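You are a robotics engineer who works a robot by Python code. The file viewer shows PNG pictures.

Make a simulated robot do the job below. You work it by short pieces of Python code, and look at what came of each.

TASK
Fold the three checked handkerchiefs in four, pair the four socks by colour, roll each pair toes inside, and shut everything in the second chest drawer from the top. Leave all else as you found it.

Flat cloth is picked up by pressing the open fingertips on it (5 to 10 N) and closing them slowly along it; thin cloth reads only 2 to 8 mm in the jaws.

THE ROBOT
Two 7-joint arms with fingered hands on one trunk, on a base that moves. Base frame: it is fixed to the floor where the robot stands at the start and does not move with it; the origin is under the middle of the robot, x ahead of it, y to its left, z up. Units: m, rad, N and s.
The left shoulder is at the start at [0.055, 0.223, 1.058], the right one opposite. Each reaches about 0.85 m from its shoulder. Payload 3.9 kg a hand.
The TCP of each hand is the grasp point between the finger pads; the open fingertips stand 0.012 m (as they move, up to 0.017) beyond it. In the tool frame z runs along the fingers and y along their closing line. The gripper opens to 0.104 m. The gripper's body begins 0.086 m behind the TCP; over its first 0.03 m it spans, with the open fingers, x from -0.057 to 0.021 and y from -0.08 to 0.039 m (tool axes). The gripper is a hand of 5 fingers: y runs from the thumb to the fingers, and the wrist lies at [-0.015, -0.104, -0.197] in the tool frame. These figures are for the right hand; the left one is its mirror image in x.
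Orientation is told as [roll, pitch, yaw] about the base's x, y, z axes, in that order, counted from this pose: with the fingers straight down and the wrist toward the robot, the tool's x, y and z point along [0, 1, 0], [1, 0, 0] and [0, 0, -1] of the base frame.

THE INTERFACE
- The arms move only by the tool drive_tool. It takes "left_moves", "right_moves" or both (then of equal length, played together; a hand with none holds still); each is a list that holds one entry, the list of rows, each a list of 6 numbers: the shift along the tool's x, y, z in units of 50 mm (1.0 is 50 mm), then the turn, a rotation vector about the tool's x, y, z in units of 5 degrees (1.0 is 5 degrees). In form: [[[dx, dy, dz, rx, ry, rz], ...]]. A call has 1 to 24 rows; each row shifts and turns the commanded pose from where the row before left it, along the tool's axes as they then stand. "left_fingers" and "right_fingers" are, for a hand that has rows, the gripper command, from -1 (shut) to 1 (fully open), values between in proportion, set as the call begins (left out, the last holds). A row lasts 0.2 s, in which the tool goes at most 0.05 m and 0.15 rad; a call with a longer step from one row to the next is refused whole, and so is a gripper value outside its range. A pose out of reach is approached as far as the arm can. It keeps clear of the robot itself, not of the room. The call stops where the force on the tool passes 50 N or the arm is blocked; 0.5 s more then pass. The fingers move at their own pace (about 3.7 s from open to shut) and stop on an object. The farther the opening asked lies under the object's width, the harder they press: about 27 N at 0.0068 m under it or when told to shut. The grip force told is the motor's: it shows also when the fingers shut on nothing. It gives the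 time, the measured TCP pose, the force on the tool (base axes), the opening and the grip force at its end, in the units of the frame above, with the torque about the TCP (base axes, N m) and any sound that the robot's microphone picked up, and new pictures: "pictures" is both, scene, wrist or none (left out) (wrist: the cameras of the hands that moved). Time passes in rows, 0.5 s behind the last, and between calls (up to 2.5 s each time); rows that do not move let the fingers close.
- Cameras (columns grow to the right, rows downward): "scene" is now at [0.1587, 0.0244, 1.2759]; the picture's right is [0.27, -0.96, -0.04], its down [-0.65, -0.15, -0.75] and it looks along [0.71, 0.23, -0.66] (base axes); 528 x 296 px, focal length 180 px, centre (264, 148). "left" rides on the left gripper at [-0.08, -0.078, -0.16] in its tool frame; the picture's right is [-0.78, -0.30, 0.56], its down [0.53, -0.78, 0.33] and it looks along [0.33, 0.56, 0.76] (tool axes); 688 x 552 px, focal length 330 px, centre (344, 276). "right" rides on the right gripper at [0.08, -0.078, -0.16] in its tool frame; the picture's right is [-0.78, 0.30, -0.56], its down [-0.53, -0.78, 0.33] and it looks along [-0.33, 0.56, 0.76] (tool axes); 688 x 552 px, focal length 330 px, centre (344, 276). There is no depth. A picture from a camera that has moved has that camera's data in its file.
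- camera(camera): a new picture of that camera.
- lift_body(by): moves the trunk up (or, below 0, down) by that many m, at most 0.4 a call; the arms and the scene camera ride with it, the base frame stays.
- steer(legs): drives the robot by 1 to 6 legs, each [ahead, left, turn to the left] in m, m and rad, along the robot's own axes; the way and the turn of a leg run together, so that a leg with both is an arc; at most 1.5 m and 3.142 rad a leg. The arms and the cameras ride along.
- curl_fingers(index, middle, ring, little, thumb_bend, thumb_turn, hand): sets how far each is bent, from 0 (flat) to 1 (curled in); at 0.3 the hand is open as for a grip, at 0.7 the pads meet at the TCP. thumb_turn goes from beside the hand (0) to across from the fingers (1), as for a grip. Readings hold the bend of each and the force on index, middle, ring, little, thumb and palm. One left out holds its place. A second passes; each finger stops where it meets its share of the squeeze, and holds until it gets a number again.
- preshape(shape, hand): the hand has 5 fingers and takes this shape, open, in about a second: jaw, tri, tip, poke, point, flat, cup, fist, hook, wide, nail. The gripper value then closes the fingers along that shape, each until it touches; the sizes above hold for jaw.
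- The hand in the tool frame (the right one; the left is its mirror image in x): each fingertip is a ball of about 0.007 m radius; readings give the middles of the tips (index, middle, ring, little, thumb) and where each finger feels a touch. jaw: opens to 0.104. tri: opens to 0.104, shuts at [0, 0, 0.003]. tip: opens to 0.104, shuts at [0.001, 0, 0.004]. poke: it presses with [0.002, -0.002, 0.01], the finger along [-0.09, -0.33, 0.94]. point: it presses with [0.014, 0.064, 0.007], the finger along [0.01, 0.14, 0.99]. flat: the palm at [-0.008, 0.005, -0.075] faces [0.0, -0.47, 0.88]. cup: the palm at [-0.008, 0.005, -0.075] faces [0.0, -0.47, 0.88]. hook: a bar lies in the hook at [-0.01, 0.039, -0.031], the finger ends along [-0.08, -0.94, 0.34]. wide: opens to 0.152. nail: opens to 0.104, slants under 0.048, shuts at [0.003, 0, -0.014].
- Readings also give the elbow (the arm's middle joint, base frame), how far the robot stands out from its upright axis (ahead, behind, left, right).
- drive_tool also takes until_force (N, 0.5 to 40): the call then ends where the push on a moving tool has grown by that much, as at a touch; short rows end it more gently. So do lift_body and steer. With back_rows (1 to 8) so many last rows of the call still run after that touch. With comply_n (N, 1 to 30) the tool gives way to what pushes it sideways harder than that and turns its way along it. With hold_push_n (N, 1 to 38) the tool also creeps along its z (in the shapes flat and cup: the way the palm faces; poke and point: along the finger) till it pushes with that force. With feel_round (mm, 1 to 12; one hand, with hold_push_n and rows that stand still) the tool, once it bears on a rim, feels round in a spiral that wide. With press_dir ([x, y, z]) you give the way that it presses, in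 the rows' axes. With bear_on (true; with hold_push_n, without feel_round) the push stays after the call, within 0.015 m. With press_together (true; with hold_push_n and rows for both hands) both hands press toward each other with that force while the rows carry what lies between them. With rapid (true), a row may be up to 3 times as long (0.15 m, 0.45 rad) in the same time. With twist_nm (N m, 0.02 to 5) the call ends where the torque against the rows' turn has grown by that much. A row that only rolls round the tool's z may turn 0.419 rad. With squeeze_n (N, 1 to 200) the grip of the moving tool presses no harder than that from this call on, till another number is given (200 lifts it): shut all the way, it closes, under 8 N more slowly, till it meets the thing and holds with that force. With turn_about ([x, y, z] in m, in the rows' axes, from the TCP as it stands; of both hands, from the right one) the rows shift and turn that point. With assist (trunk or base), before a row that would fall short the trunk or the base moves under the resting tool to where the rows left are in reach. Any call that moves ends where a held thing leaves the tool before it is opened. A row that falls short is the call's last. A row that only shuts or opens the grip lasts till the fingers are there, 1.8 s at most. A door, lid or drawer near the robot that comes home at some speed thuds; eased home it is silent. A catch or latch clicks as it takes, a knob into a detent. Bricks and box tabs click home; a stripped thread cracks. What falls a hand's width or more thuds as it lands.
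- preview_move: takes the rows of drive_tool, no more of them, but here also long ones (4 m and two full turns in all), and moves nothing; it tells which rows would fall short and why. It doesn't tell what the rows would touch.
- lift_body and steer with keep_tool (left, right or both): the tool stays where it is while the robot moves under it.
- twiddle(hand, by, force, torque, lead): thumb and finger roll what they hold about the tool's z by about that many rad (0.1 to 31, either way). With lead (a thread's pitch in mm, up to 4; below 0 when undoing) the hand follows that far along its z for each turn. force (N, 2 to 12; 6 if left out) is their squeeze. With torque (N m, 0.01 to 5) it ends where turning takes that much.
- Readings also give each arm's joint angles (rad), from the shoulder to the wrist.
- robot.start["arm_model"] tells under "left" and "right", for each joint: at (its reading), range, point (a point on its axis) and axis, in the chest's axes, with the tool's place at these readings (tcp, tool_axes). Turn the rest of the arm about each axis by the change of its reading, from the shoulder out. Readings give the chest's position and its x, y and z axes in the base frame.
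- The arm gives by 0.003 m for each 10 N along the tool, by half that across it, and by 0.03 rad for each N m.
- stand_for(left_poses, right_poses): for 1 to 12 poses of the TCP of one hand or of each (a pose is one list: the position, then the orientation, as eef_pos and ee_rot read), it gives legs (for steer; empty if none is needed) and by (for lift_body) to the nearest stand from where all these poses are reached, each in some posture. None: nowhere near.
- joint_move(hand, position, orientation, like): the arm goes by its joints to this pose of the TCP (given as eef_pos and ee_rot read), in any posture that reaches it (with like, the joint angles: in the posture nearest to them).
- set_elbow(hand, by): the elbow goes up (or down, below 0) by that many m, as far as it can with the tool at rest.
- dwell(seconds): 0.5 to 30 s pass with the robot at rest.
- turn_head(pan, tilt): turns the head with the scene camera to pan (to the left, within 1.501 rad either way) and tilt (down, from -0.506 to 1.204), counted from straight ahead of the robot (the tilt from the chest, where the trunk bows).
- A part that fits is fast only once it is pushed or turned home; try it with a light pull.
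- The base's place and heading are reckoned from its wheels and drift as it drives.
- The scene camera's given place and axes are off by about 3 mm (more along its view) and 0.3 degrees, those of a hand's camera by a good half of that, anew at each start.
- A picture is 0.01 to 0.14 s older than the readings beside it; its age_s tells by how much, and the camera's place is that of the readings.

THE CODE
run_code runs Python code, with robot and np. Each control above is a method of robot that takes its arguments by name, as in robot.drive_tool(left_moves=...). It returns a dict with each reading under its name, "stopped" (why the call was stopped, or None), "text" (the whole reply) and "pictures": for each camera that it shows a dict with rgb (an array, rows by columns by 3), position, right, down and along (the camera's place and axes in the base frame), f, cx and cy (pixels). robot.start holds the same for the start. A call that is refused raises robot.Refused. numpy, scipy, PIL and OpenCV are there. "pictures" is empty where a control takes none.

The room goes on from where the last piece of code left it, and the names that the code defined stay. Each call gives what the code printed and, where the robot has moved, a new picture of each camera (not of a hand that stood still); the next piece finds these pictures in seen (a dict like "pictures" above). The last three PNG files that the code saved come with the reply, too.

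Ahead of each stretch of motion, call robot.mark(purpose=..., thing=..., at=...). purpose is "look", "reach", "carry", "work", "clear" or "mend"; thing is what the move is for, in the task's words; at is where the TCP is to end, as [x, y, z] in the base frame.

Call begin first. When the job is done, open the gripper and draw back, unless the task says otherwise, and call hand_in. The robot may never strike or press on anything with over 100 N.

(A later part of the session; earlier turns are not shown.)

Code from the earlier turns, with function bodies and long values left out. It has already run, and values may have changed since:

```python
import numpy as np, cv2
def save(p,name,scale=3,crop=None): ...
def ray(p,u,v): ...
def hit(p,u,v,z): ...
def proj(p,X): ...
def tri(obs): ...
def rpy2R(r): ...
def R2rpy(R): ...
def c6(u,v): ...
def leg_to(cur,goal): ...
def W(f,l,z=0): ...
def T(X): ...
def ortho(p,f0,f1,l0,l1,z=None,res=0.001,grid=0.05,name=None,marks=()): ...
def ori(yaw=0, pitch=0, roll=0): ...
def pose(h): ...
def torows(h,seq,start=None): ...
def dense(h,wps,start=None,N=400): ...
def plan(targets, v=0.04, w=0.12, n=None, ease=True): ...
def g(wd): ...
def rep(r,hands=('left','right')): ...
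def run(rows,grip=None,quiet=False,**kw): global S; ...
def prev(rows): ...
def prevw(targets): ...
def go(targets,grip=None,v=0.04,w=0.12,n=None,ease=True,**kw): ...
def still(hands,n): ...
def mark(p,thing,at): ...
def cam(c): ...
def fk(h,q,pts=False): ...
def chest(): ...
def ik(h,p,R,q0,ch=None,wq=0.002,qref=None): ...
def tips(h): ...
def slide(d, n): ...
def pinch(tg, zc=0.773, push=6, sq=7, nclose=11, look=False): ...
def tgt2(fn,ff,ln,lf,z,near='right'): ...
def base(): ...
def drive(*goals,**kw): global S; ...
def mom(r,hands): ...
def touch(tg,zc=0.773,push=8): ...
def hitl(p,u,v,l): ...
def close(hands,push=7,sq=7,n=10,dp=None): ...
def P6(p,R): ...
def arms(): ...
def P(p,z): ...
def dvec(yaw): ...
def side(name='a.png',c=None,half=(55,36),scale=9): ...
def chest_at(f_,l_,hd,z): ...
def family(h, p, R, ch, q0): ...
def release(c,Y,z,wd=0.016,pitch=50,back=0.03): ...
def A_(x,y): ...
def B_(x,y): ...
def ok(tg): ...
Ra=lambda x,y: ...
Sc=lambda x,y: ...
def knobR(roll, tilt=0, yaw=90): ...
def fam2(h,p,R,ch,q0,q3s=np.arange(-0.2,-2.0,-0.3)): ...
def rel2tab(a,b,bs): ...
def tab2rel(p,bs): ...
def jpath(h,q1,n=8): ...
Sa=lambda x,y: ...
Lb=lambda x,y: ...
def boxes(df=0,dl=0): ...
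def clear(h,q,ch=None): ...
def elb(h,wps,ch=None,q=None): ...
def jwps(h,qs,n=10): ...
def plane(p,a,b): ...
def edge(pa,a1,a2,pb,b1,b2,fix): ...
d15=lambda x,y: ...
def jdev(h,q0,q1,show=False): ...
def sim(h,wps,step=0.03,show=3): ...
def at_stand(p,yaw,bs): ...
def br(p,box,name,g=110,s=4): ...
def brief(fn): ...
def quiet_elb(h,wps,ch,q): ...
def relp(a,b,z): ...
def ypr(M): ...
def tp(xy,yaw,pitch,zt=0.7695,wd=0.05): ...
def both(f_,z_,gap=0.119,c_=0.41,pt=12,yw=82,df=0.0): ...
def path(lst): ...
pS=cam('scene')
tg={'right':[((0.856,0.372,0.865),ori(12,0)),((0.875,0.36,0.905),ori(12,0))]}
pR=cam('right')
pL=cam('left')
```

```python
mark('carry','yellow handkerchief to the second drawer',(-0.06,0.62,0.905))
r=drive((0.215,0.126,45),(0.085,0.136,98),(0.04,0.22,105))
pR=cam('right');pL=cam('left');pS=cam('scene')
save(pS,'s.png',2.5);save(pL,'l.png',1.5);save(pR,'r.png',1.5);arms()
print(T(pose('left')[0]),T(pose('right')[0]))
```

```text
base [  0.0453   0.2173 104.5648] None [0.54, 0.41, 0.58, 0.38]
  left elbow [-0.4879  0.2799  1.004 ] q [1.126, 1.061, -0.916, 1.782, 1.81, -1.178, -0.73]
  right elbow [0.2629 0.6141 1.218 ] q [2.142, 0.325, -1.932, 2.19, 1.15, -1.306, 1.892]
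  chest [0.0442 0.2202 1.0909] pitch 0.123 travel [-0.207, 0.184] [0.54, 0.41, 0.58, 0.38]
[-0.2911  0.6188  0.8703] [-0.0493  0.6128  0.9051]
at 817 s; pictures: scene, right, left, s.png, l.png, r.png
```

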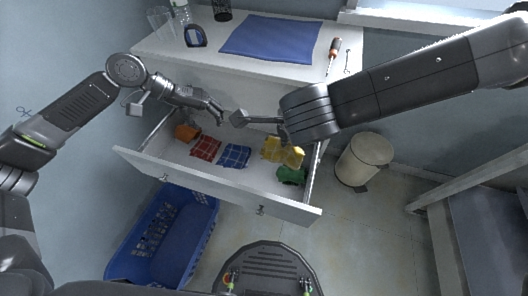

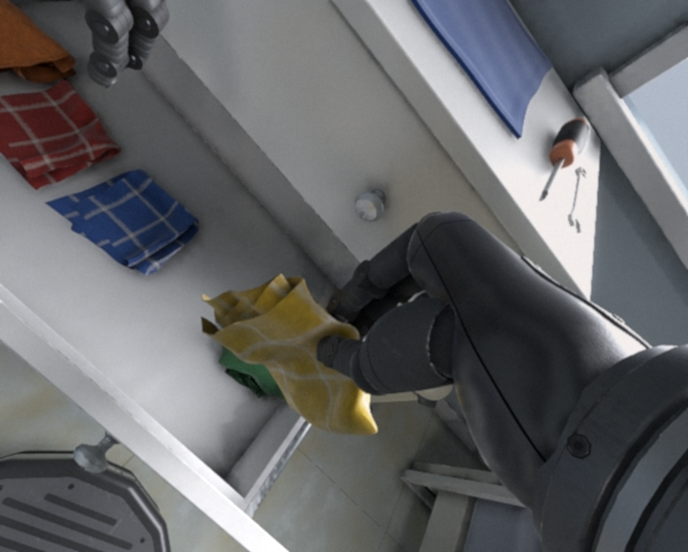

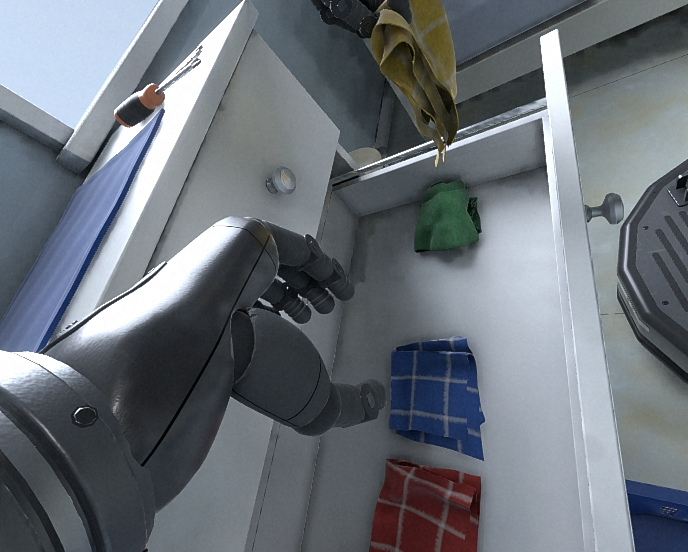

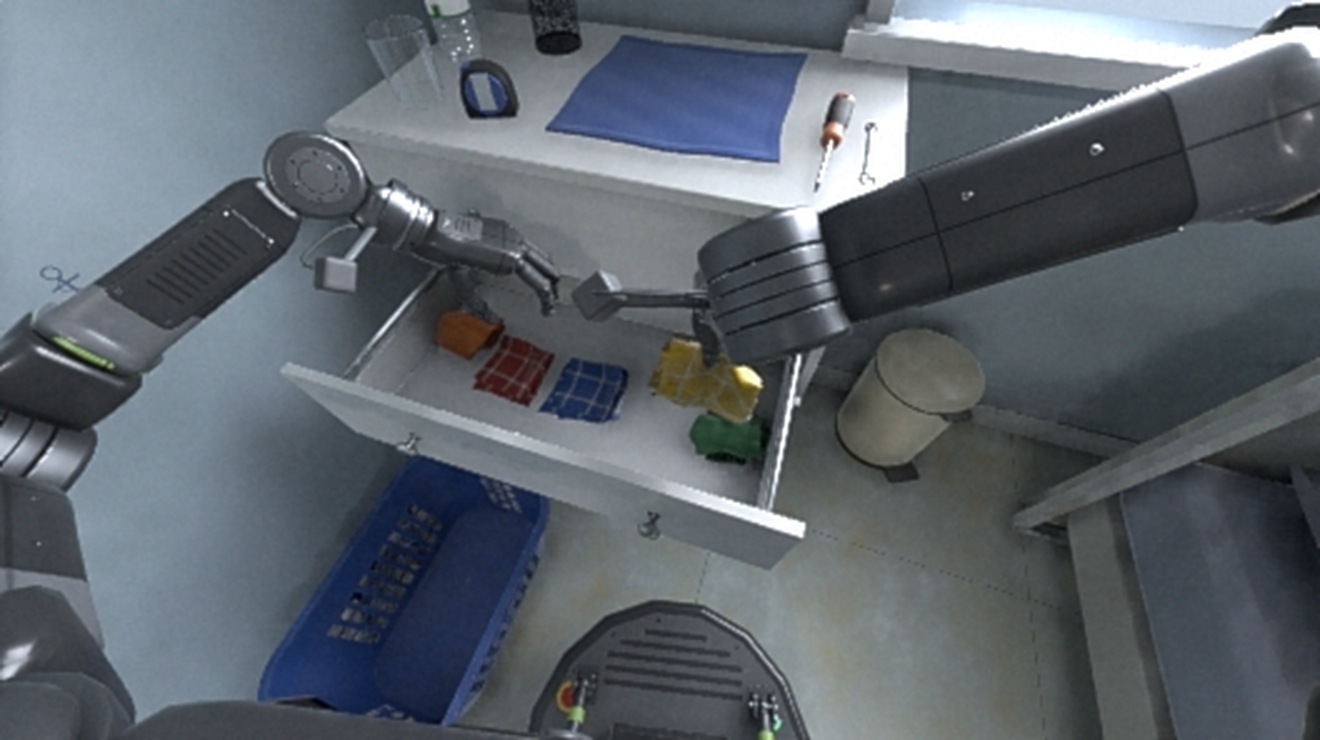

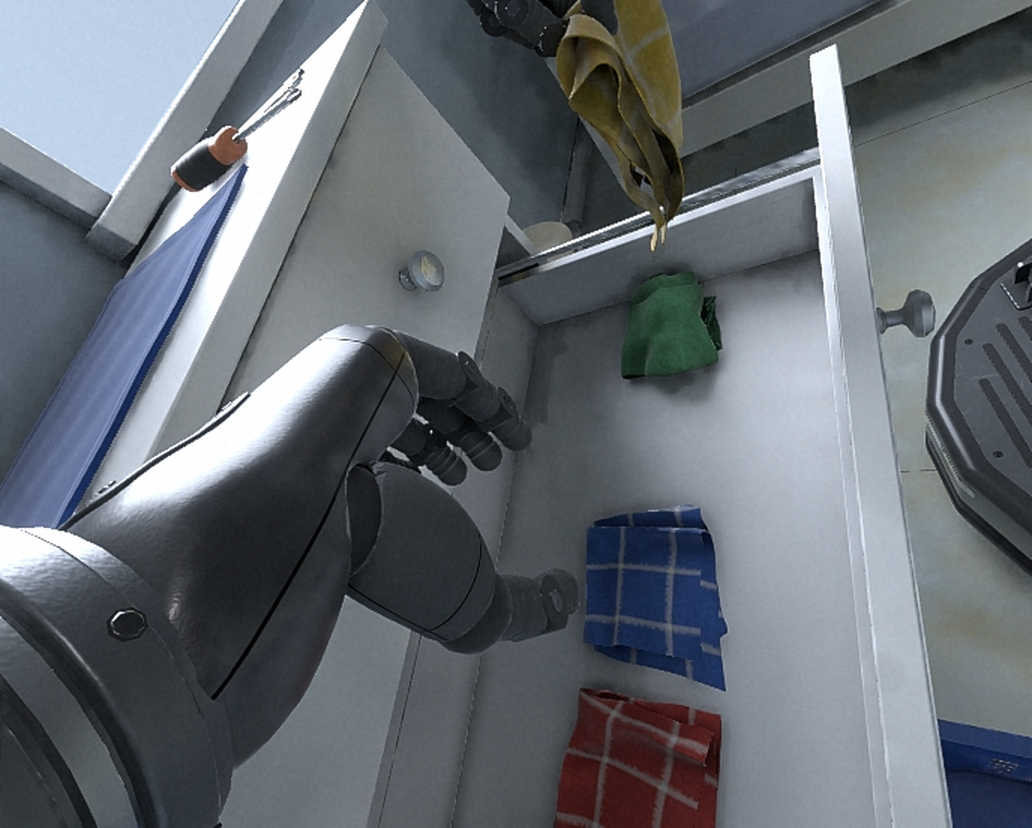

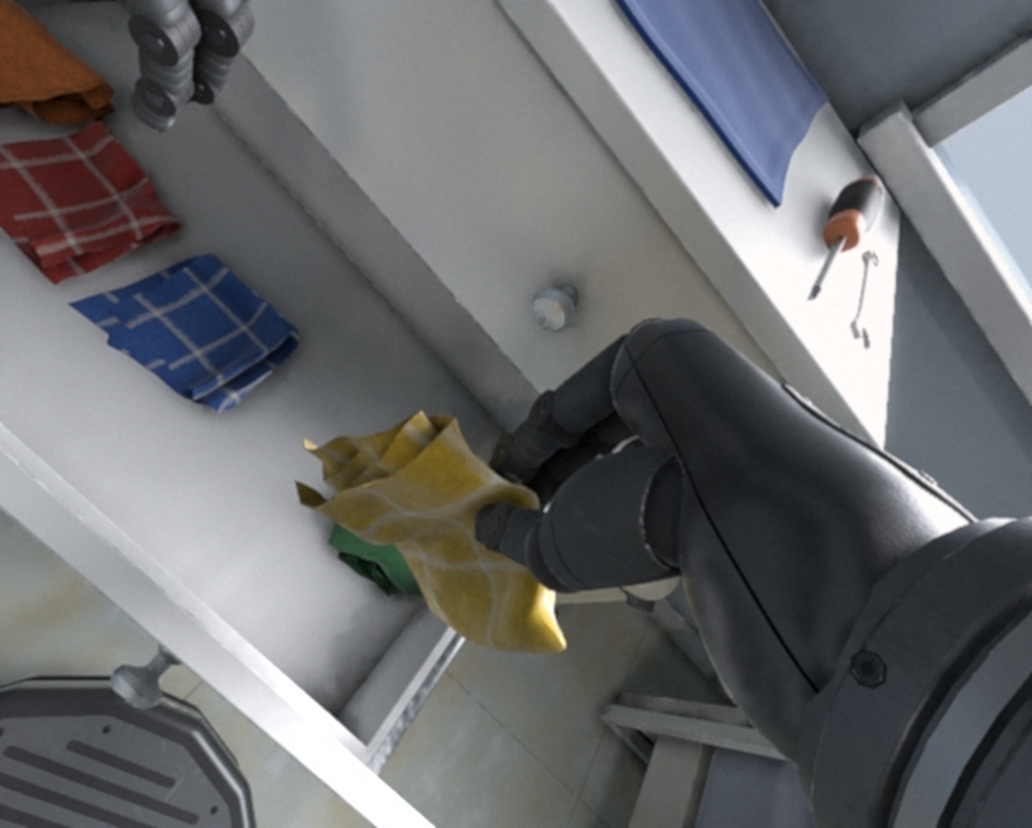

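```python
def t15(*obs):
    X,e=tri([(p,u/1.5,v/1.5) for p,u,v in obs]);return np.round(T(X),4),np.round(np.abs(e).max(),1)
print('k1r',t15((pL,426,271),(pR,553,309)))
print('k2r',t15((pL,921,313),(pR,136,686)))
print('blue near right',t15((pL,699,507),(pR,222,411)),'far right',t15((pL,592,522),(pR,297,336)),'near left',t15((pL,725,690),(pR,71,303)))
print('green',[np.round(T(hit(pL,u/1.5,v/1.5,0.58)),3) for u,v in [(622,378),(717,362),(680,375)]])
print('front top right',T(hit(pL,810/1.5,54/1.5,0.737)),T(hit(pL,835/1.5,45/1.5,0.737)))
print('front top outer',[np.round(T(hit(pL,u/1.5,v/1.5,0.737)),3) for u,v in [(880,350),(946,826)]])
print('front top corners',T(hit(pS,282/2.5,371/2.5,0.737)),T(hit(pS,803/2.5,535/2.5,0.737)))
print('back floor',T(hit(pL,538/1.5,325/1.5,0.563)),T(hit(pL,455/1.5,820/1.5,0.563)))
print('yellow',t15((pL,654,250),(pR,305,440)),t15((pL,575,15),(pR,450,418)))
```

```text
k1r (array([-0.0916,  0.8009,  0.8277]), np.float64(0.4))
k2r (array([-0.0813,  0.4875,  0.6324]), np.float64(0.3))
blue near right (array([-0.2117,  0.6576,  0.5717]), np.float64(1.0)) far right (array([-0.2336,  0.7591,  0.5814]), np.float64(0.4)) near left (array([-0.3552,  0.6314,  0.5646]), np.float64(1.3))
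green [array([-0.07 ,  0.747,  0.58 ]), array([-0.067,  0.645,  0.58 ]), array([-0.076,  0.681,  0.58 ])]
front top right [0.097  0.5372 0.737 ] [0.0942 0.5212 0.737 ]
front top outer [array([-0.168,  0.51 ,  0.737]), array([-0.373,  0.502,  0.737])]
front top corners [-0.6577  0.493   0.737 ] [0.1098 0.5223 0.737 ]
back floor [0.0448 0.8996 0.563 ] [-0.5247  0.8725  0.563 ]
yellow (array([-0.1247,  0.6085,  0.8103]), np.float64(0.4)) (array([-0.0913,  0.6028,  0.9262]), np.float64(3.8))
at 817 s; pictures: none, as the robot has not moved
```

```python
BX=boxes(-0.008,-0.043)
wR=[((-0.10,0.625,0.83),ori(102,-4)),((-0.145,0.62,0.73),ori(95,-9)),((-0.149,0.618,0.67),ori(93,-10))]
wR2=[((-0.149,0.64,0.648),ori(93,-10)),((-0.150,0.688,0.624),ori(93,-11)),((-0.151,0.722,0.602),ori(93,-13)),((-0.152,0.75,0.584),ori(93,-15))]
wL=[((-0.33,0.615,0.86),ori(32,6)),((-0.37,0.61,0.835),ori(32,8)),((-0.385,0.61,0.82),ori(32,10))]
print(ok({'left':wL,'right':wR}),ok({'right':wR+wR2}))
elb('right',wR+wR2);qL=elb('left',wL)
for yw,pt in [(92,30),(75,35),(60,35),(75,50)]:
    w_=[((-0.35,0.50,0.82),ori(55,20)),((-0.30,0.455,0.75),ori(yw,pt)),((-0.29,0.48,0.69),ori(yw,pt)),((-0.297,0.65,0.69),ori(yw,pt)),((-0.303,0.805,0.69),ori(yw,pt))]
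    print(yw,pt,ok({'left':wL+w_}))
    elb('left',w_[1:],q=qL)
```

```text
True True
  right [-0.1    0.625  0.83 ] err 0.000 0.00 elbow [0.193 0.627 1.164] q [ 1.96  0.13 -2.    1.93  1.11 -1.29  1.98] (0.109, 'hand', 'k1r')
  right [-0.145  0.62   0.73 ] err 0.000 0.00 elbow [0.133 0.62  1.086] q [ 1.72 -0.06 -2.07  1.61  1.08 -1.25  2.03] (0.104, 'hand', 'front')
  right [-0.149  0.618  0.67 ] err 0.000 0.00 elbow [0.119 0.611 1.043] q [ 1.59 -0.11 -2.13  1.48  1.02 -1.19  2.06] (0.056, 'hand', 'front')
  right [-0.149  0.64   0.648] err 0.000 0.00 elbow [0.12  0.608 1.028] q [ 1.54 -0.11 -2.15  1.37  1.01 -1.13  2.  ] (0.054, 'hand', 'front')
  right [-0.15   0.688  0.624] err 0.000 0.00 elbow [0.119 0.603 1.007] q [ 1.48 -0.12 -2.16  1.14  1.06 -1.02  1.81] (0.084, 'hand', 'chest')
  right [-0.151  0.722  0.602] err 0.000 0.00 elbow [0.111 0.591 0.982] q [ 1.39 -0.15 -2.13  0.89  1.14 -0.94  1.59] (0.057, 'hand', 'chest')
  right [-0.152  0.75   0.584] err 0.000 0.00 elbow [0.091 0.568 0.955] q [ 1.29 -0.23 -2.06  0.56  1.25 -0.89  1.31] (0.044, 'wrist', 'k1r')
  left [-0.33   0.615  0.86 ] err 0.000 0.00 elbow [-0.492  0.265  1.005] q [ 1.09  1.1  -0.9   1.69  1.87 -1.19 -0.85] (0.126, 'hand', 'top')
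  left [-0.37   0.61   0.835] err 0.000 0.00 elbow [-0.494  0.251  1.001] q [ 1.01  1.13 -0.87  1.58  1.96 -1.19 -1.04] (0.133, 'hand', 'top')
  left [-0.385  0.61   0.82 ] err 0.000 0.00 elbow [-0.493  0.247  0.995] q [ 0.97  1.13 -0.85  1.51  2.01 -1.18 -1.14] (0.137, 'hand', 'top')
92 30 True
  left [-0.3    0.455  0.75 ] err 0.000 0.00 elbow [-0.5    0.129  1.06 ] q [ 0.36  1.55 -1.4   2.42  2.13  0.91 -1.08] (0.081, 'hand', 'front')
  left [-0.29  0.48  0.69] err 0.000 0.00 elbow [-0.491  0.148  0.994] q [ 0.37  1.33 -1.41  2.23  2.13  0.9  -1.11] (0.022, 'hand', 'front')
  left [-0.297  0.65   0.69 ] err 0.000 0.00 elbow [-0.472  0.246  0.942] q [ 0.78  1.03 -1.41  1.9   2.61  0.69 -1.39] (0.004, 'hand', 'front')
  left [-0.303  0.805  0.69 ] err 0.000 0.00 elbow [-0.422  0.362  0.933] q [ 1.07  0.69 -1.48  1.36  2.83  0.47 -1.48] (-0.001, 'hand', 'chest')
75 35 True
  left [-0.3    0.455  0.75 ] err 0.000 0.00 elbow [-0.5    0.122  1.082] q [ 0.46  1.62 -1.47  2.26  1.58  0.67 -0.61] (0.078, 'hand', 'front')
  left [-0.29  0.48  0.69] err 0.000 0.00 elbow [-0.497  0.146  1.017] q [ 0.45  1.4  -1.47  2.08  1.6   0.66 -0.66] (0.018, 'hand', 'front')
  left [-0.297  0.65   0.69 ] err 0.000 0.00 elbow [-0.48   0.236  0.956] q [ 0.8   1.09 -1.42  1.76  1.92  0.34 -0.8 ] (-0.007, 'hand', 'front')
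  left [-0.303  0.805  0.69 ] err 0.000 0.00 elbow [-0.404  0.33   0.883] q [ 0.81  0.65 -0.99  1.2   1.98 -0.09 -1.05] (-0.006, 'hand', 'chest')
60 35 True
  left [-0.3    0.455  0.75 ] err 0.021 0.11 elbow [-0.464  0.04   1.048] q [ 1.94  1.89 -2.54  2.21  2.83 -0.27 -1.94] (0.09, 'hand', 'front')
  left [-0.29  0.48  0.69] err 0.045 0.29 elbow [-0.499  0.12   1.07 ] q [ 1.86  1.61 -2.54  2.18  2.83 -0.07 -1.83] (0.043, 'hand', 'front')
  left [-0.297  0.65   0.69 ] err 0.000 0.00 elbow [-0.475  0.344  1.052] q [ 1.61  0.89 -2.54  1.6   1.48  0.71 -0.03] (-0.004, 'hand', 'front')
  left [-0.303  0.805  0.69 ] err 0.000 0.00 elbow [-0.393  0.443  1.021] q [ 1.52  0.49 -2.54  0.95  1.37  0.73  0.52] (-0.016, 'hand', 'chest')
75 50 True
  left [-0.3    0.455  0.75 ] err 0.000 0.00 elbow [-0.498  0.129  1.045] q [ 0.28  1.5  -1.41  2.1   1.29  0.99 -0.44] (0.085, 'hand', 'front')
  left [-0.29  0.48  0.69] err 0.000 0.00 elbow [-0.487  0.145  0.981] q [ 0.3   1.3  -1.41  1.9   1.27  0.96 -0.43] (0.031, 'hand', 'front')
  left [-0.297  0.65   0.69 ] err 0.000 0.00 elbow [-0.465  0.226  0.924] q [ 0.63  1.02 -1.33  1.62  1.33  0.61 -0.32] (-0.04, 'hand', 'front')
  left [-0.303  0.805  0.69 ] err 0.000 0.00 elbow [-0.413  0.352  0.909] q [ 0.97  0.67 -1.49  1.07  1.16  0.53  0.05] (-0.006, 'fore', 'front')
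at 818 s; pictures: scene
```

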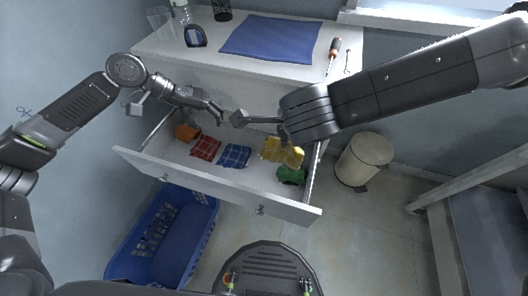

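```python
mark('carry','yellow handkerchief into the second drawer',(-0.152,0.75,0.584))
r=go({'left':wL,'right':wR},v=0.028)
pL1=cam('left')
r=go({'right':wR2[:3]},v=0.013)
pR=cam('right');pL=cam('left')
br(pL1,(330,60,620,330),'a.png',g=190,s=3.5);br(pL,(330,60,620,330),'b.png',g=170,s=3.5);br(pR,(100,180,520,552),'c.png',g=170,s=2.5)
```

```text
t 820.9 stopped: None
  left [-0.3855  0.6102  0.8198] rpy [-0.2 -9.8 32.3] F [-0.3  0.1  0.5] w 0.0508 gf 0.0 ff [0.1, 0.1, 0.0, 0.0, 0.1, 0.0]
  right [-0.1493  0.6183  0.6693] rpy [ 0.2  9.9 93. ] F [-0.3 -0.3  0.2] w 0.0 gf 7.2 ff [0.0, 0.1, 0.1, 0.0, 0.1, 0.1]
  > left joints allow a turn about the tool's z of: [2.094, -3.491]
  > right joints allow a turn about the tool's z of: [1.222, -1.222]
t 823.8 stopped: None
  right [-0.1512  0.722   0.6024] rpy [-0.2 12.9 93. ] F [-0.6 -0.3  0.3] w 0.0 gf 7.5 ff [0.0, 0.0, 0.1, 0.1, 0.0, 0.0]
  > right joints allow a turn about the tool's z of: [0.524, -1.396]
at 824 s; pictures: scene, right, left, a.png, b.png, c.png
```

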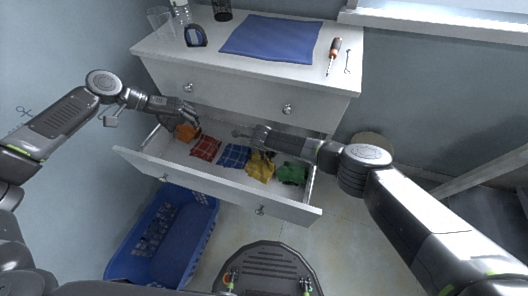

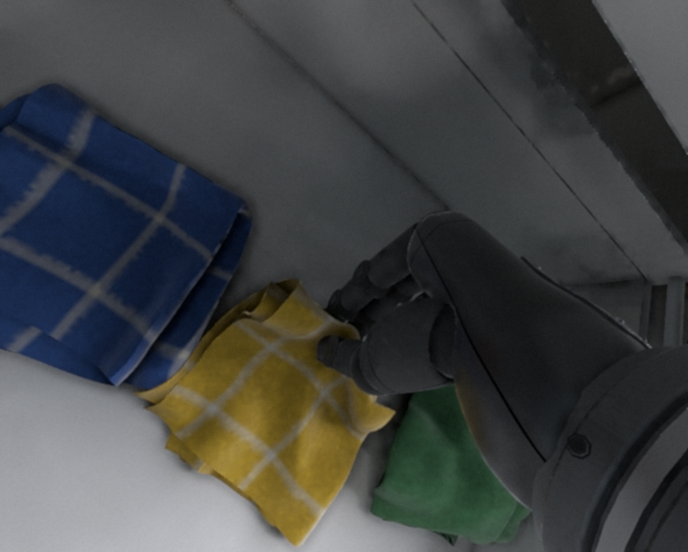

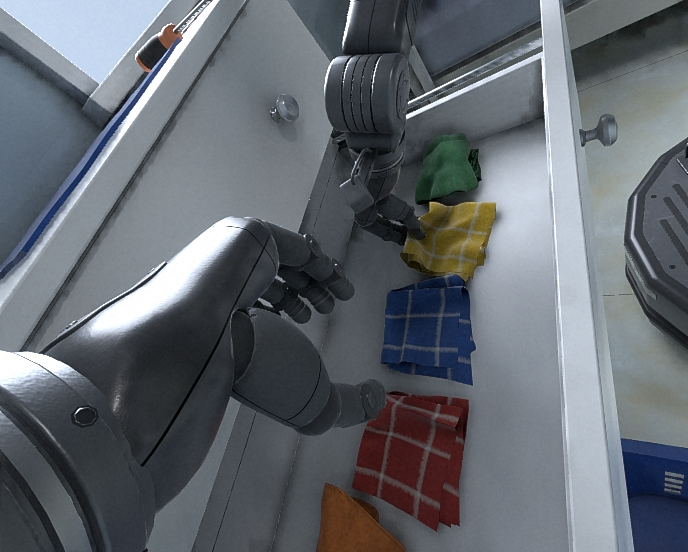

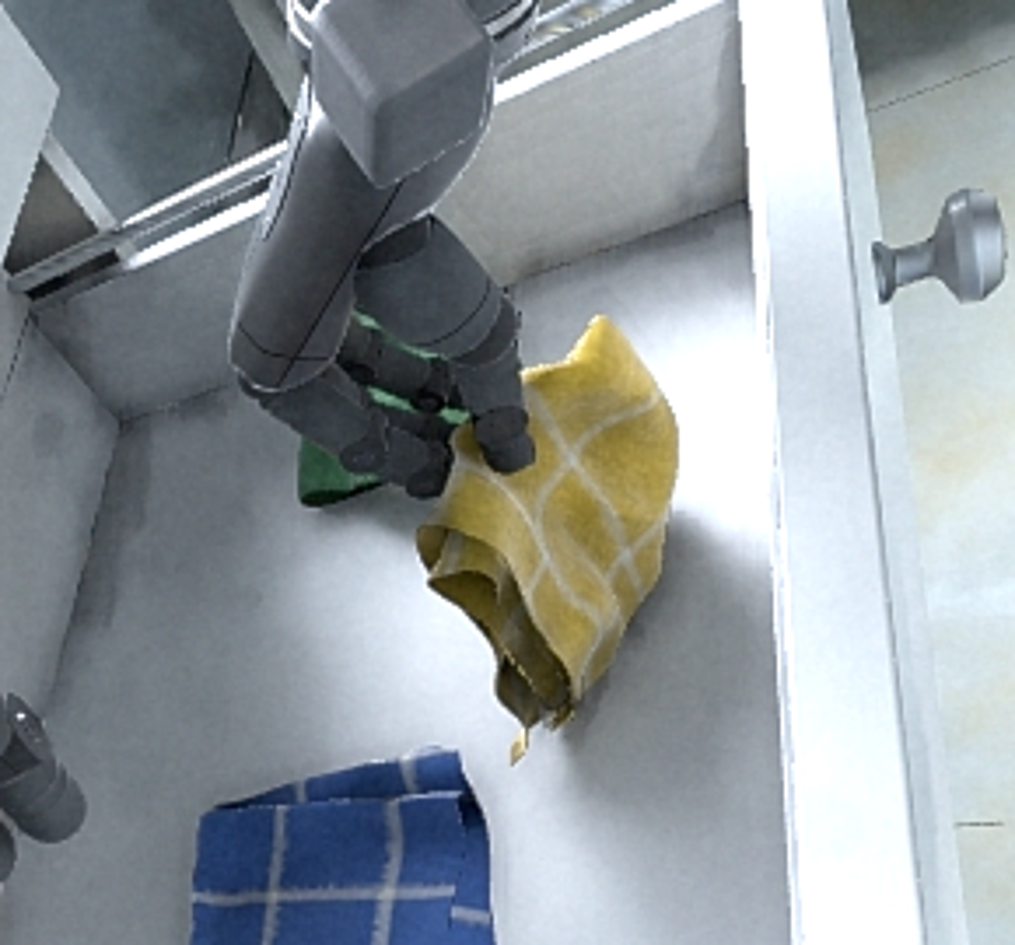

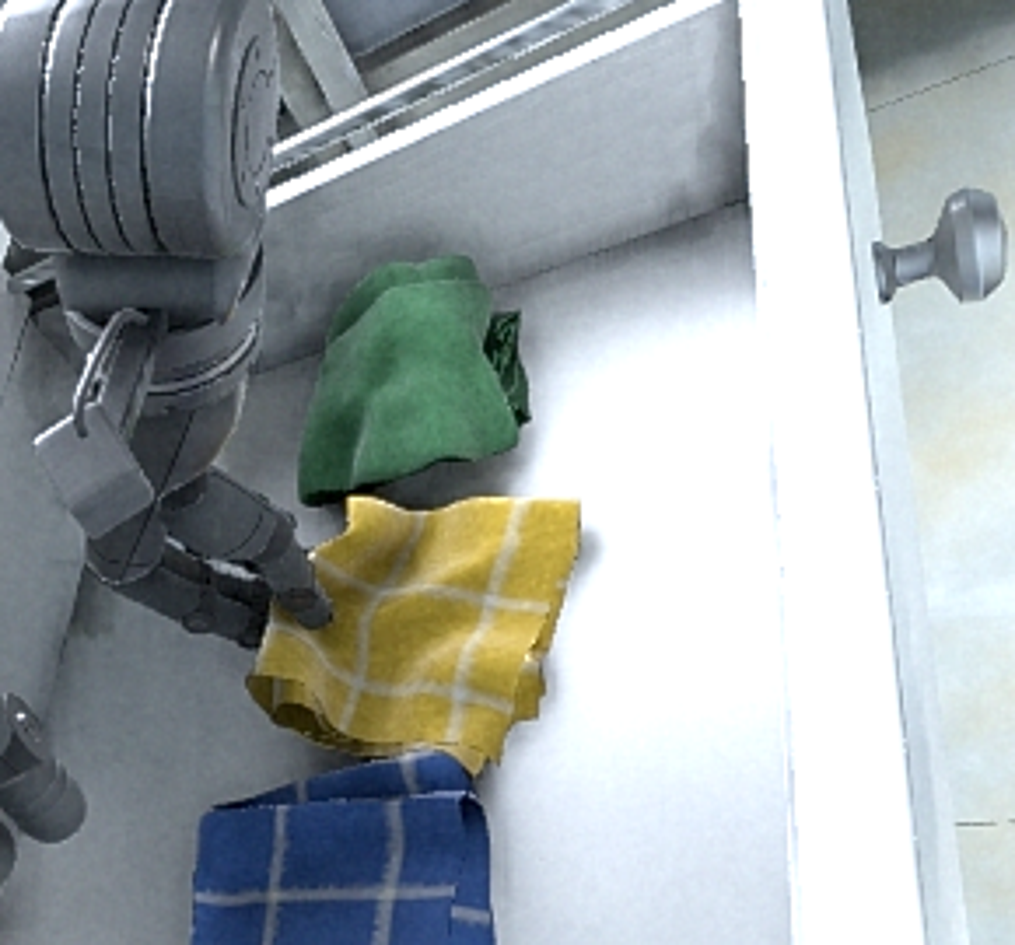

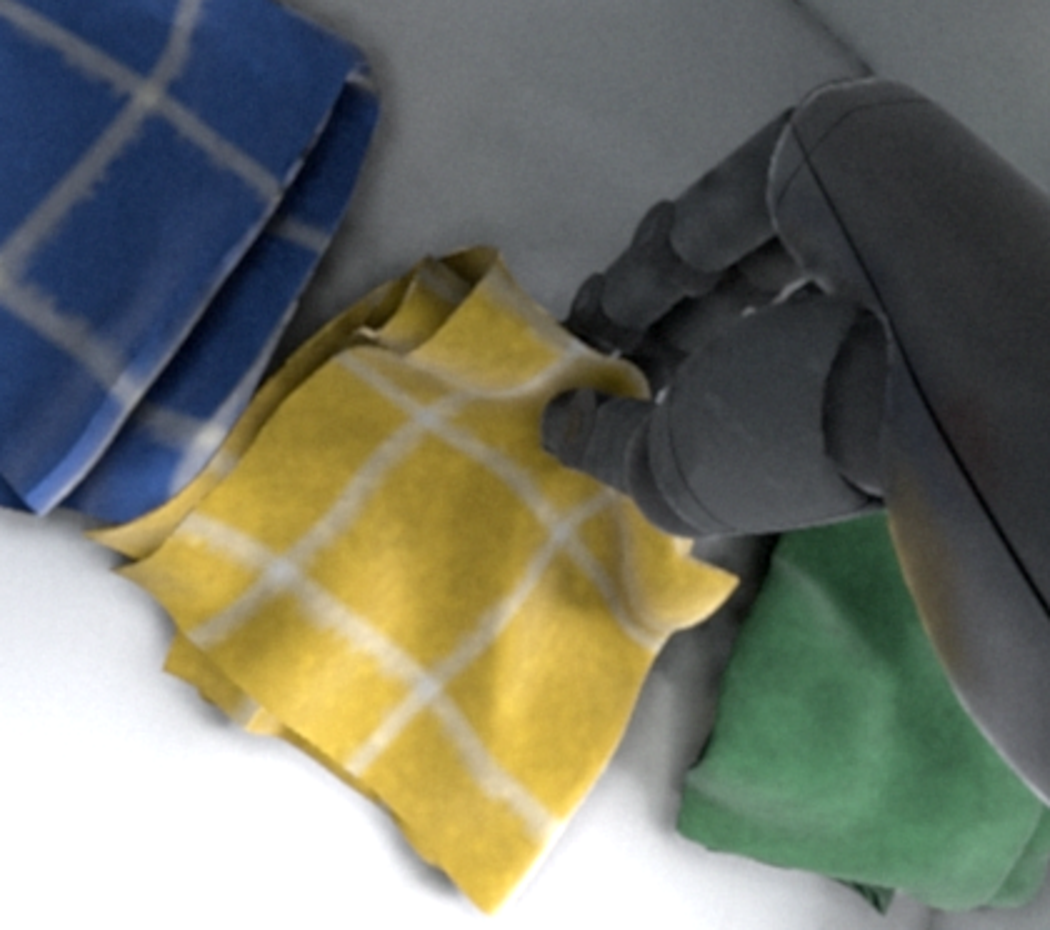

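```python
r=go({'right':[((-0.146,0.735,0.585),ori(93,-15))]},v=0.01)
mark('clear','yellow handkerchief',(-0.14,0.72,0.66))
up=plan({'right':[((-0.146,0.742,0.591),ori(93,-13)),((-0.146,0.742,0.625),ori(93,-10))]},n=8)['right']
r=run({'right':list(still(['right'],4)['right'])+list(up)},grip={'right':0.052})
pR=cam('right');pL=cam('left')
br(pL,(330,110,580,340),'b.png',g=170,s=4);br(pR,(100,200,520,552),'c.png',g=170,s=2.5)
```

```text
t 824.9 stopped: None
  right [-0.1468  0.7344  0.5854] rpy [ 0.  15.2 93.2] F [-0.8 -0.5  0.4] w 0.0 gf 7.3 ff [0.0, 0.0, 0.0, 0.1, 0.0, 0.1]
  > right joints allow a turn about the tool's z of: [0.349, -1.222]
t 828.5 stopped: None
  right [-0.1455  0.7429  0.6252] rpy [ 0.1 10.2 92.9] F [-0.6 -0.2  0.4] w 0.0502 gf 0.1 ff [0.0, 0.1, 0.0, 0.1, 0.1, 0.1]
  > right joints allow a turn about the tool's z of: [0.524, -1.571]
at 829 s; pictures: scene, right, b.png, c.png
```

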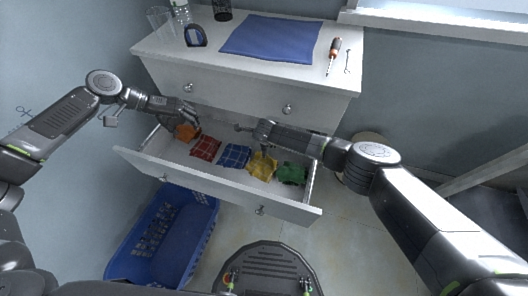

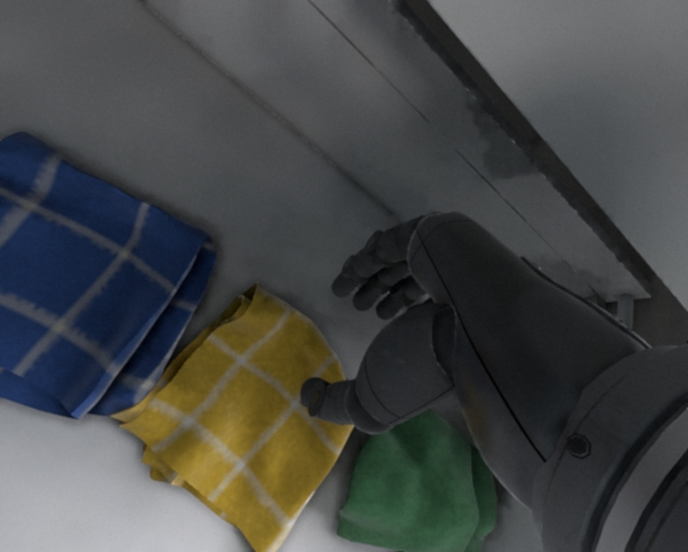

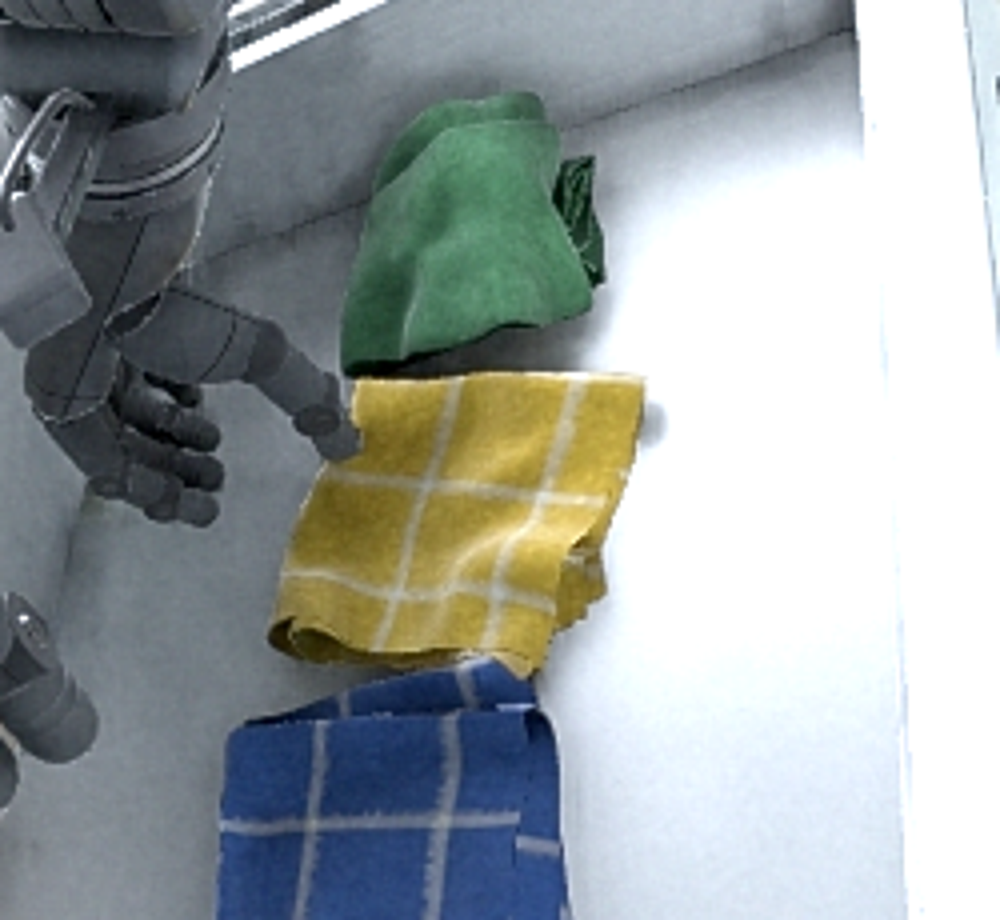

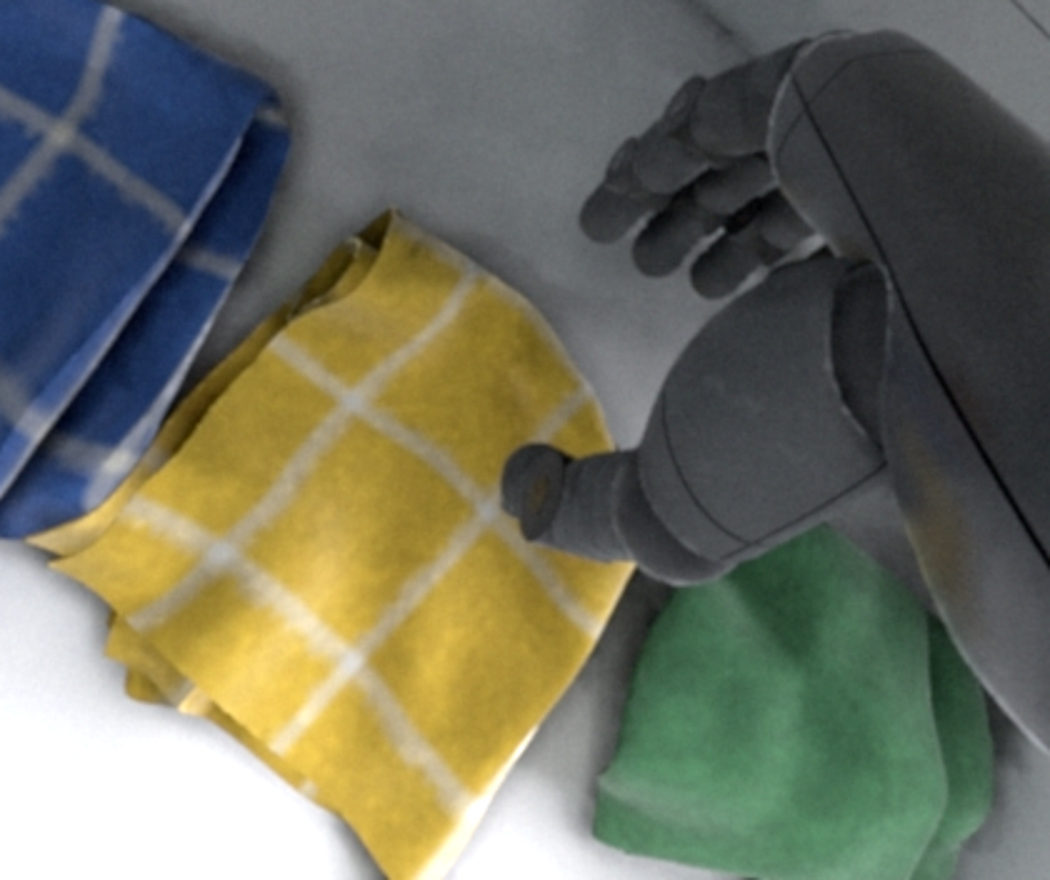

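```python
ang=np.radians(2.3);dd=np.array([-np.sin(ang),np.cos(ang)])
for f0_,yw,pt in [(-0.34,88,22),(-0.37,88,22),(-0.37,92,15),(-0.37,80,25)]:
    p0_=np.array([f0_,0.506+(f0_+0.285)*np.tan(ang)])
    w_=[((-0.385,0.53,0.815),ori(55,12)),((f0_-0.003,0.455,0.775),ori(yw-8,pt-4)),((*(p0_-dd*0.045),0.68),ori(yw,pt))]+[((*(p0_+dd*(s-0.02)),0.675),ori(yw,pt)) for s in (0,0.1,0.2,0.31)]
    print(f0_,yw,pt,ok({'left':w_}))
    elb('left',w_)
wRo=[((-0.135,0.71,0.69),ori(96,-6)),((-0.08,0.64,0.80),ori(110,0)),((0.05,0.57,0.86),ori(125,5)),((0.17,0.53,0.88),ori(130,10))]
print(ok({'right':wRo}));elb('right',wRo)
```

```text
-0.34 88 22 True
  left [-0.385  0.53   0.815] err 0.000 0.00 elbow [-0.504  0.135  1.082] q [ 0.81  1.58 -1.02  1.97  2.12 -0.56 -0.91] (0.123, 'hand', 'front')
  left [-0.343  0.455  0.775] err 0.000 0.00 elbow [-0.492  0.105  1.137] q [ 0.52  1.79 -1.26  2.37  2.4   0.33 -1.12] (0.092, 'hand', 'front')
  left [-0.338  0.459  0.68 ] err 0.000 0.00 elbow [-0.501  0.135  1.043] q [ 0.38  1.49 -1.37  2.18  2.15  0.64 -1.  ] (0.028, 'hand', 'front')
  left [-0.339  0.484  0.675] err 0.000 0.00 elbow [-0.5    0.143  1.027] q [ 0.43  1.44 -1.35  2.13  2.25  0.6  -1.08] (0.003, 'hand', 'front')
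  left [-0.343  0.584  0.675] err 0.000 0.00 elbow [-0.495  0.198  0.986] q [ 0.74  1.24 -1.41  1.95  2.66  0.49 -1.4 ] (0.0, 'hand', 'front')
  left [-0.347  0.684  0.675] err 0.000 0.00 elbow [-0.483  0.288  0.986] q [ 1.15  1.02 -1.72  1.68  2.83  0.43 -1.39] (0.023, 'hand', 'front')
  left [-0.352  0.794  0.675] err 0.000 0.00 elbow [-0.438  0.389  0.999] q [ 1.38  0.71 -1.96  1.25  2.83  0.28 -1.14] (-0.0, 'hand', 'chest')
-0.37 88 22 True
  left [-0.385  0.53   0.815] err 0.000 0.00 elbow [-0.504  0.135  1.082] q [ 0.81  1.58 -1.02  1.97  2.12 -0.56 -0.91] (0.123, 'hand', 'front')
  left [-0.373  0.455  0.775] err 0.000 0.00 elbow [-0.487  0.093  1.14 ] q [ 0.67  1.82 -1.37  2.29  2.19  0.23 -0.9 ] (0.092, 'hand', 'front')
  left [-0.368  0.458  0.68 ] err 0.000 0.00 elbow [-0.502  0.132  1.058] q [ 0.53  1.54 -1.5   2.12  2.04  0.58 -0.84] (0.03, 'hand', 'front')
  left [-0.369  0.483  0.675] err 0.000 0.00 elbow [-0.502  0.142  1.043] q [ 0.57  1.49 -1.47  2.07  2.13  0.54 -0.92] (0.004, 'hand', 'front')
  left [-0.373  0.583  0.675] err 0.000 0.00 elbow [-0.5    0.197  1.004] q [ 0.86  1.29 -1.54  1.9   2.55  0.42 -1.24] (-0.0, 'hand', 'front')
  left [-0.377  0.682  0.675] err 0.000 0.00 elbow [-0.486  0.277  0.988] q [ 1.13  1.06 -1.68  1.62  2.8   0.34 -1.38] (0.022, 'hand', 'front')
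  left [-0.382  0.792  0.675] err 0.000 0.00 elbow [-0.444  0.375  0.989] q [ 1.33  0.75 -1.86  1.19  2.83  0.18 -1.22] (0.001, 'hand', 'chest')
-0.37 92 15 True
  left [-0.385  0.53   0.815] err 0.000 0.00 elbow [-0.504  0.135  1.082] q [ 0.81  1.58 -1.02  1.97  2.12 -0.56 -0.91] (0.123, 'hand', 'front')
  left [-0.373  0.455  0.775] err 0.000 0.00 elbow [-0.491  0.13   1.17 ] q [ 0.17  1.88 -0.88  2.34  2.69  0.31 -1.22] (0.089, 'hand', 'front')
  left [-0.368  0.458  0.68 ] err 0.000 0.00 elbow [-0.501  0.13   1.058] q [ 0.08  1.54 -0.97  2.18  2.48  0.55 -1.2 ] (0.023, 'hand', 'front')
  left [-0.369  0.483  0.675] err 0.000 0.00 elbow [-0.499  0.133  1.035] q [ 0.16  1.47 -0.96  2.13  2.64  0.51 -1.37] (-0.003, 'hand', 'front')
  left [-0.373  0.583  0.675] err 0.000 0.00 elbow [-0.505  0.237  1.038] q [ 1.38  1.23 -2.09  1.93  2.83  0.52 -1.3 ] (0.008, 'hand', 'front')
  left [-0.377  0.682  0.675] err 0.000 0.00 elbow [-0.473  0.354  1.069] q [ 1.69  0.87 -2.44  1.64  2.83  0.47 -0.93] (0.04, 'hand', 'front')
  left [-0.382  0.792  0.675] err 0.000 0.00 elbow [-0.415  0.432  1.058] q [ 1.65  0.57 -2.45  1.19  2.83  0.24 -0.71] (-0.006, 'hand', 'chest')
-0.37 80 25 True
  left [-0.385  0.53   0.815] err 0.000 0.00 elbow [-0.504  0.135  1.082] q [ 0.81  1.58 -1.02  1.97  2.12 -0.56 -0.91] (0.123, 'hand', 'front')
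  left [-0.373  0.455  0.775] err 0.000 0.00 elbow [-0.49   0.108  1.151] q [ 0.43  1.83 -1.19  2.21  1.33  0.28 -0.1 ] (0.092, 'hand', 'front')
  left [-0.368  0.458  0.68 ] err 0.000 0.00 elbow [-0.501  0.13   1.06 ] q [ 0.32  1.55 -1.29  2.03  1.65  0.52 -0.54] (0.028, 'hand', 'front')
  left [-0.369  0.483  0.675] err 0.000 0.00 elbow [-0.501  0.136  1.043] q [ 0.36  1.49 -1.26  1.99  1.71  0.45 -0.58] (0.002, 'hand', 'front')
  left [-0.373  0.583  0.675] err 0.000 0.00 elbow [-0.497  0.183  0.995] q [ 0.68  1.29 -1.33  1.82  2.08  0.24 -0.89] (-0.004, 'hand', 'front')
  left [-0.377  0.682  0.675] err 0.000 0.00 elbow [-0.485  0.265  0.977] q [ 1.03  1.07 -1.56  1.55  2.3   0.15 -1.  ] (0.016, 'hand', 'front')
  left [-0.382  0.792  0.675] err 0.000 0.00 elbow [-0.44   0.35   0.948] q [ 1.1   0.77 -1.46  1.1   2.3  -0.06 -1.01] (-0.001, 'hand', 'chest')
False
  right [-0.135  0.71   0.69 ] err 0.000 0.00 elbow [0.186 0.606 0.952] q [ 1.27  0.1  -1.61  1.36  0.63 -1.38  1.55] (0.042, 'hand', 'k1r')
  right [-0.08  0.64  0.8 ] err 0.000 0.00 elbow [0.261 0.63  0.999] q [ 1.41  0.34 -1.58  2.    0.64 -1.58  1.56] (0.09, 'hand', 'k1r')
  right [0.05 0.57 0.86] err 0.020 0.09 elbow [0.4   0.601 1.036] q [ 1.48  0.78 -1.49  2.48  0.8  -1.48  1.33] (0.153, 'hand', 'top')
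  right [0.17 0.53 0.88] err 0.054 0.30 elbow [0.568 0.394 1.089] q [ 1.49  1.64 -1.51  2.48  1.46 -0.72  0.32] (0.172, 'hand', 'top')
at 829 s; pictures: scene
```

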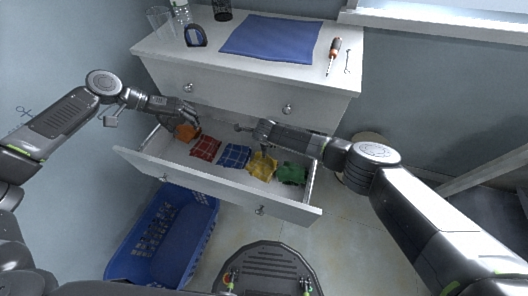

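```python
import re
def scan(h,w_):
    txt,q=quiet_elb(h,w_,None,None)
    qs=np.array([[float(x) for x in re.search(r'q \[([^\]]*)\]',ln).group(1).split()] for ln in txt.strip().split('\n')])
    er=max(float(re.search(r'err (\S+)',ln).group(1)) for ln in txt.strip().split('\n'))
    return qs,er
for f0_ in (-0.30,-0.38):
  for yw in (55,70,85):
    for pt in (0,10,20,35):
        p0_=np.array([f0_,0.506+(f0_+0.285)*np.tan(ang)])
        w_=[((-0.385,0.55,0.815),ori(32+(yw-32)*0.3,10)),((f0_-0.02,0.48,0.80),ori(32+(yw-32)*0.6,(10+pt)/2)),((f0_-0.003,0.445,0.76),ori(yw-4,pt)),((*(p0_-dd*0.06),0.66),ori(yw,pt))]+[((*(p0_+dd*(s-0.035)),0.66),ori(yw,pt)) for s in (0,0.08,0.16,0.24,0.31)]
        qs,er=scan('left',w_)
        print(f0_,yw,pt,'err',er,'q6',qs[:,5],'q5',qs[:,4].min(),qs[:,4].max(),'trav',np.abs(np.diff(qs,axis=0)).sum().round(1))
```

```text
-0.3 55 0 err 0.0 q6 [-0.93 -0.61 -0.51 -0.39 -0.45 -0.61 -0.73 -0.81 -0.87] q5 0.96 2.12 trav 9.2
-0.3 55 10 err 0.0 q6 [-0.93 -0.5  -0.24 -0.1  -0.17 -0.39 -0.55 -0.66 -0.76] q5 1.28 2.12 trav 8.9
-0.3 55 20 err 0.0 q6 [-0.93 -0.44 -0.24 -0.18 -0.17 -0.18 -0.26 -0.38 -0.53] q5 2.12 2.83 trav 14.0
-0.3 55 35 err 0.051 q6 [-0.93 -0.44 -0.47 -0.21 -0.5  -0.46 -0.48 -0.56 -0.69] q5 2.12 2.83 trav 17.0
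-0.3 70 0 err 0.0 q6 [-0.85 -0.51 -0.51 -0.47 -0.5  -0.6  -0.66 -0.7  -0.73] q5 0.38 2.1 trav 10.6
-0.3 70 10 err 0.0 q6 [-0.85 -0.37 -0.25 -0.31 -0.3  -0.3  -0.24 -0.11  0.08] q5 -0.44 2.1 trav 14.7
-0.3 70 20 err 0.0 q6 [-0.85 -0.26  0.2   0.39  0.34  0.25  0.19  0.08 -0.06] q5 1.83 2.59 trav 8.6
-0.3 70 35 err 0.017 q6 [-0.85 -0.26 -0.22  0.94  0.9   0.8   0.72  0.64  0.61] q5 1.48 2.83 trav 14.8
-0.3 85 0 err 0.0 q6 [-0.77 -0.47 -0.67 -0.68 -0.69 -0.74 -0.75 -0.73 -0.7 ] q5 0.09 2.06 trav 11.0
-0.3 85 10 err 0.0 q6 [-0.77 -0.32 -0.51 -0.64 -0.62 -0.6  -0.55 -0.46 -0.32] q5 -0.48 2.06 trav 13.1
-0.3 85 20 err 0.0 q6 [-0.77 -0.17  0.53  0.68  0.64  0.56  0.51  0.45  0.34] q5 1.37 2.83 trav 12.8
-0.3 85 35 err 0.0 q6 [-0.77 -0.07  0.73  1.06  1.01  0.88  0.76  0.64  0.51] q5 1.71 2.37 trav 10.4
-0.38 55 0 err 0.0 q6 [-0.93 -0.71 -0.52 -0.32 -0.39 -0.57 -0.72 -0.83 -0.93] q5 1.64 2.19 trav 7.5
-0.38 55 10 err 0.0 q6 [-0.93 -0.67 -0.43 -0.26 -0.27 -0.35 -0.44 -0.58 -0.76] q5 2.12 2.83 trav 9.1
-0.38 55 20 err 0.022 q6 [-0.93 -0.66 -0.53 -0.31 -0.43 -0.48 -0.58 -0.7  -0.85] q5 2.12 2.83 trav 16.0
-0.38 55 35 err 0.052 q6 [-0.93 -0.71 -0.73 -0.45 -0.39 -0.69 -0.72 -0.81 -1.03] q5 2.12 2.83 trav 15.5
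-0.38 70 0 err 0.0 q6 [-0.85 -0.57 -0.37 -0.23 -0.3  -0.48 -0.61 -0.71 -0.77] q5 0.9 2.1 trav 9.6
-0.38 70 10 err 0.0 q6 [-0.85 -0.51 -0.15  0.09  0.04 -0.17 -0.32 -0.45 -0.56] q5 1.35 2.34 trav 10.6
-0.38 70 20 err 0.024 q6 [-0.85 -0.49 -0.25 -0.06 -0.01  0.4   0.39  0.43  0.47] q5 1.16 2.83 trav 13.1
-0.38 70 35 err 0.054 q6 [-0.85 -0.53 -0.48 -0.24 -0.16 -0.38 -0.36 -0.4  -0.5 ] q5 2.1 2.83 trav 15.9
-0.38 85 0 err 0.0 q6 [-0.77 -0.44 -0.43 -0.38 -0.41 -0.49 -0.54 -0.56 -0.59] q5 0.2 2.06 trav 11.5
-0.38 85 10 err 0.0 q6 [-0.77 -0.35  0.22  0.35  0.32  0.35  0.31  0.19  0.03] q5 2.06 2.83 trav 10.9
-0.38 85 20 err 0.0 q6 [-0.77 -0.32  0.19  0.54  0.51  0.41  0.35  0.25  0.1 ] q5 1.88 2.52 trav 9.5
-0.38 85 35 err 0.012 q6 [-0.77 -0.35 -0.19  1.03  0.99  0.89  0.79  0.69  0.59] q5 1.61 2.83 trav 14.9
at 829 s; pictures: none, as the robot has not moved
```

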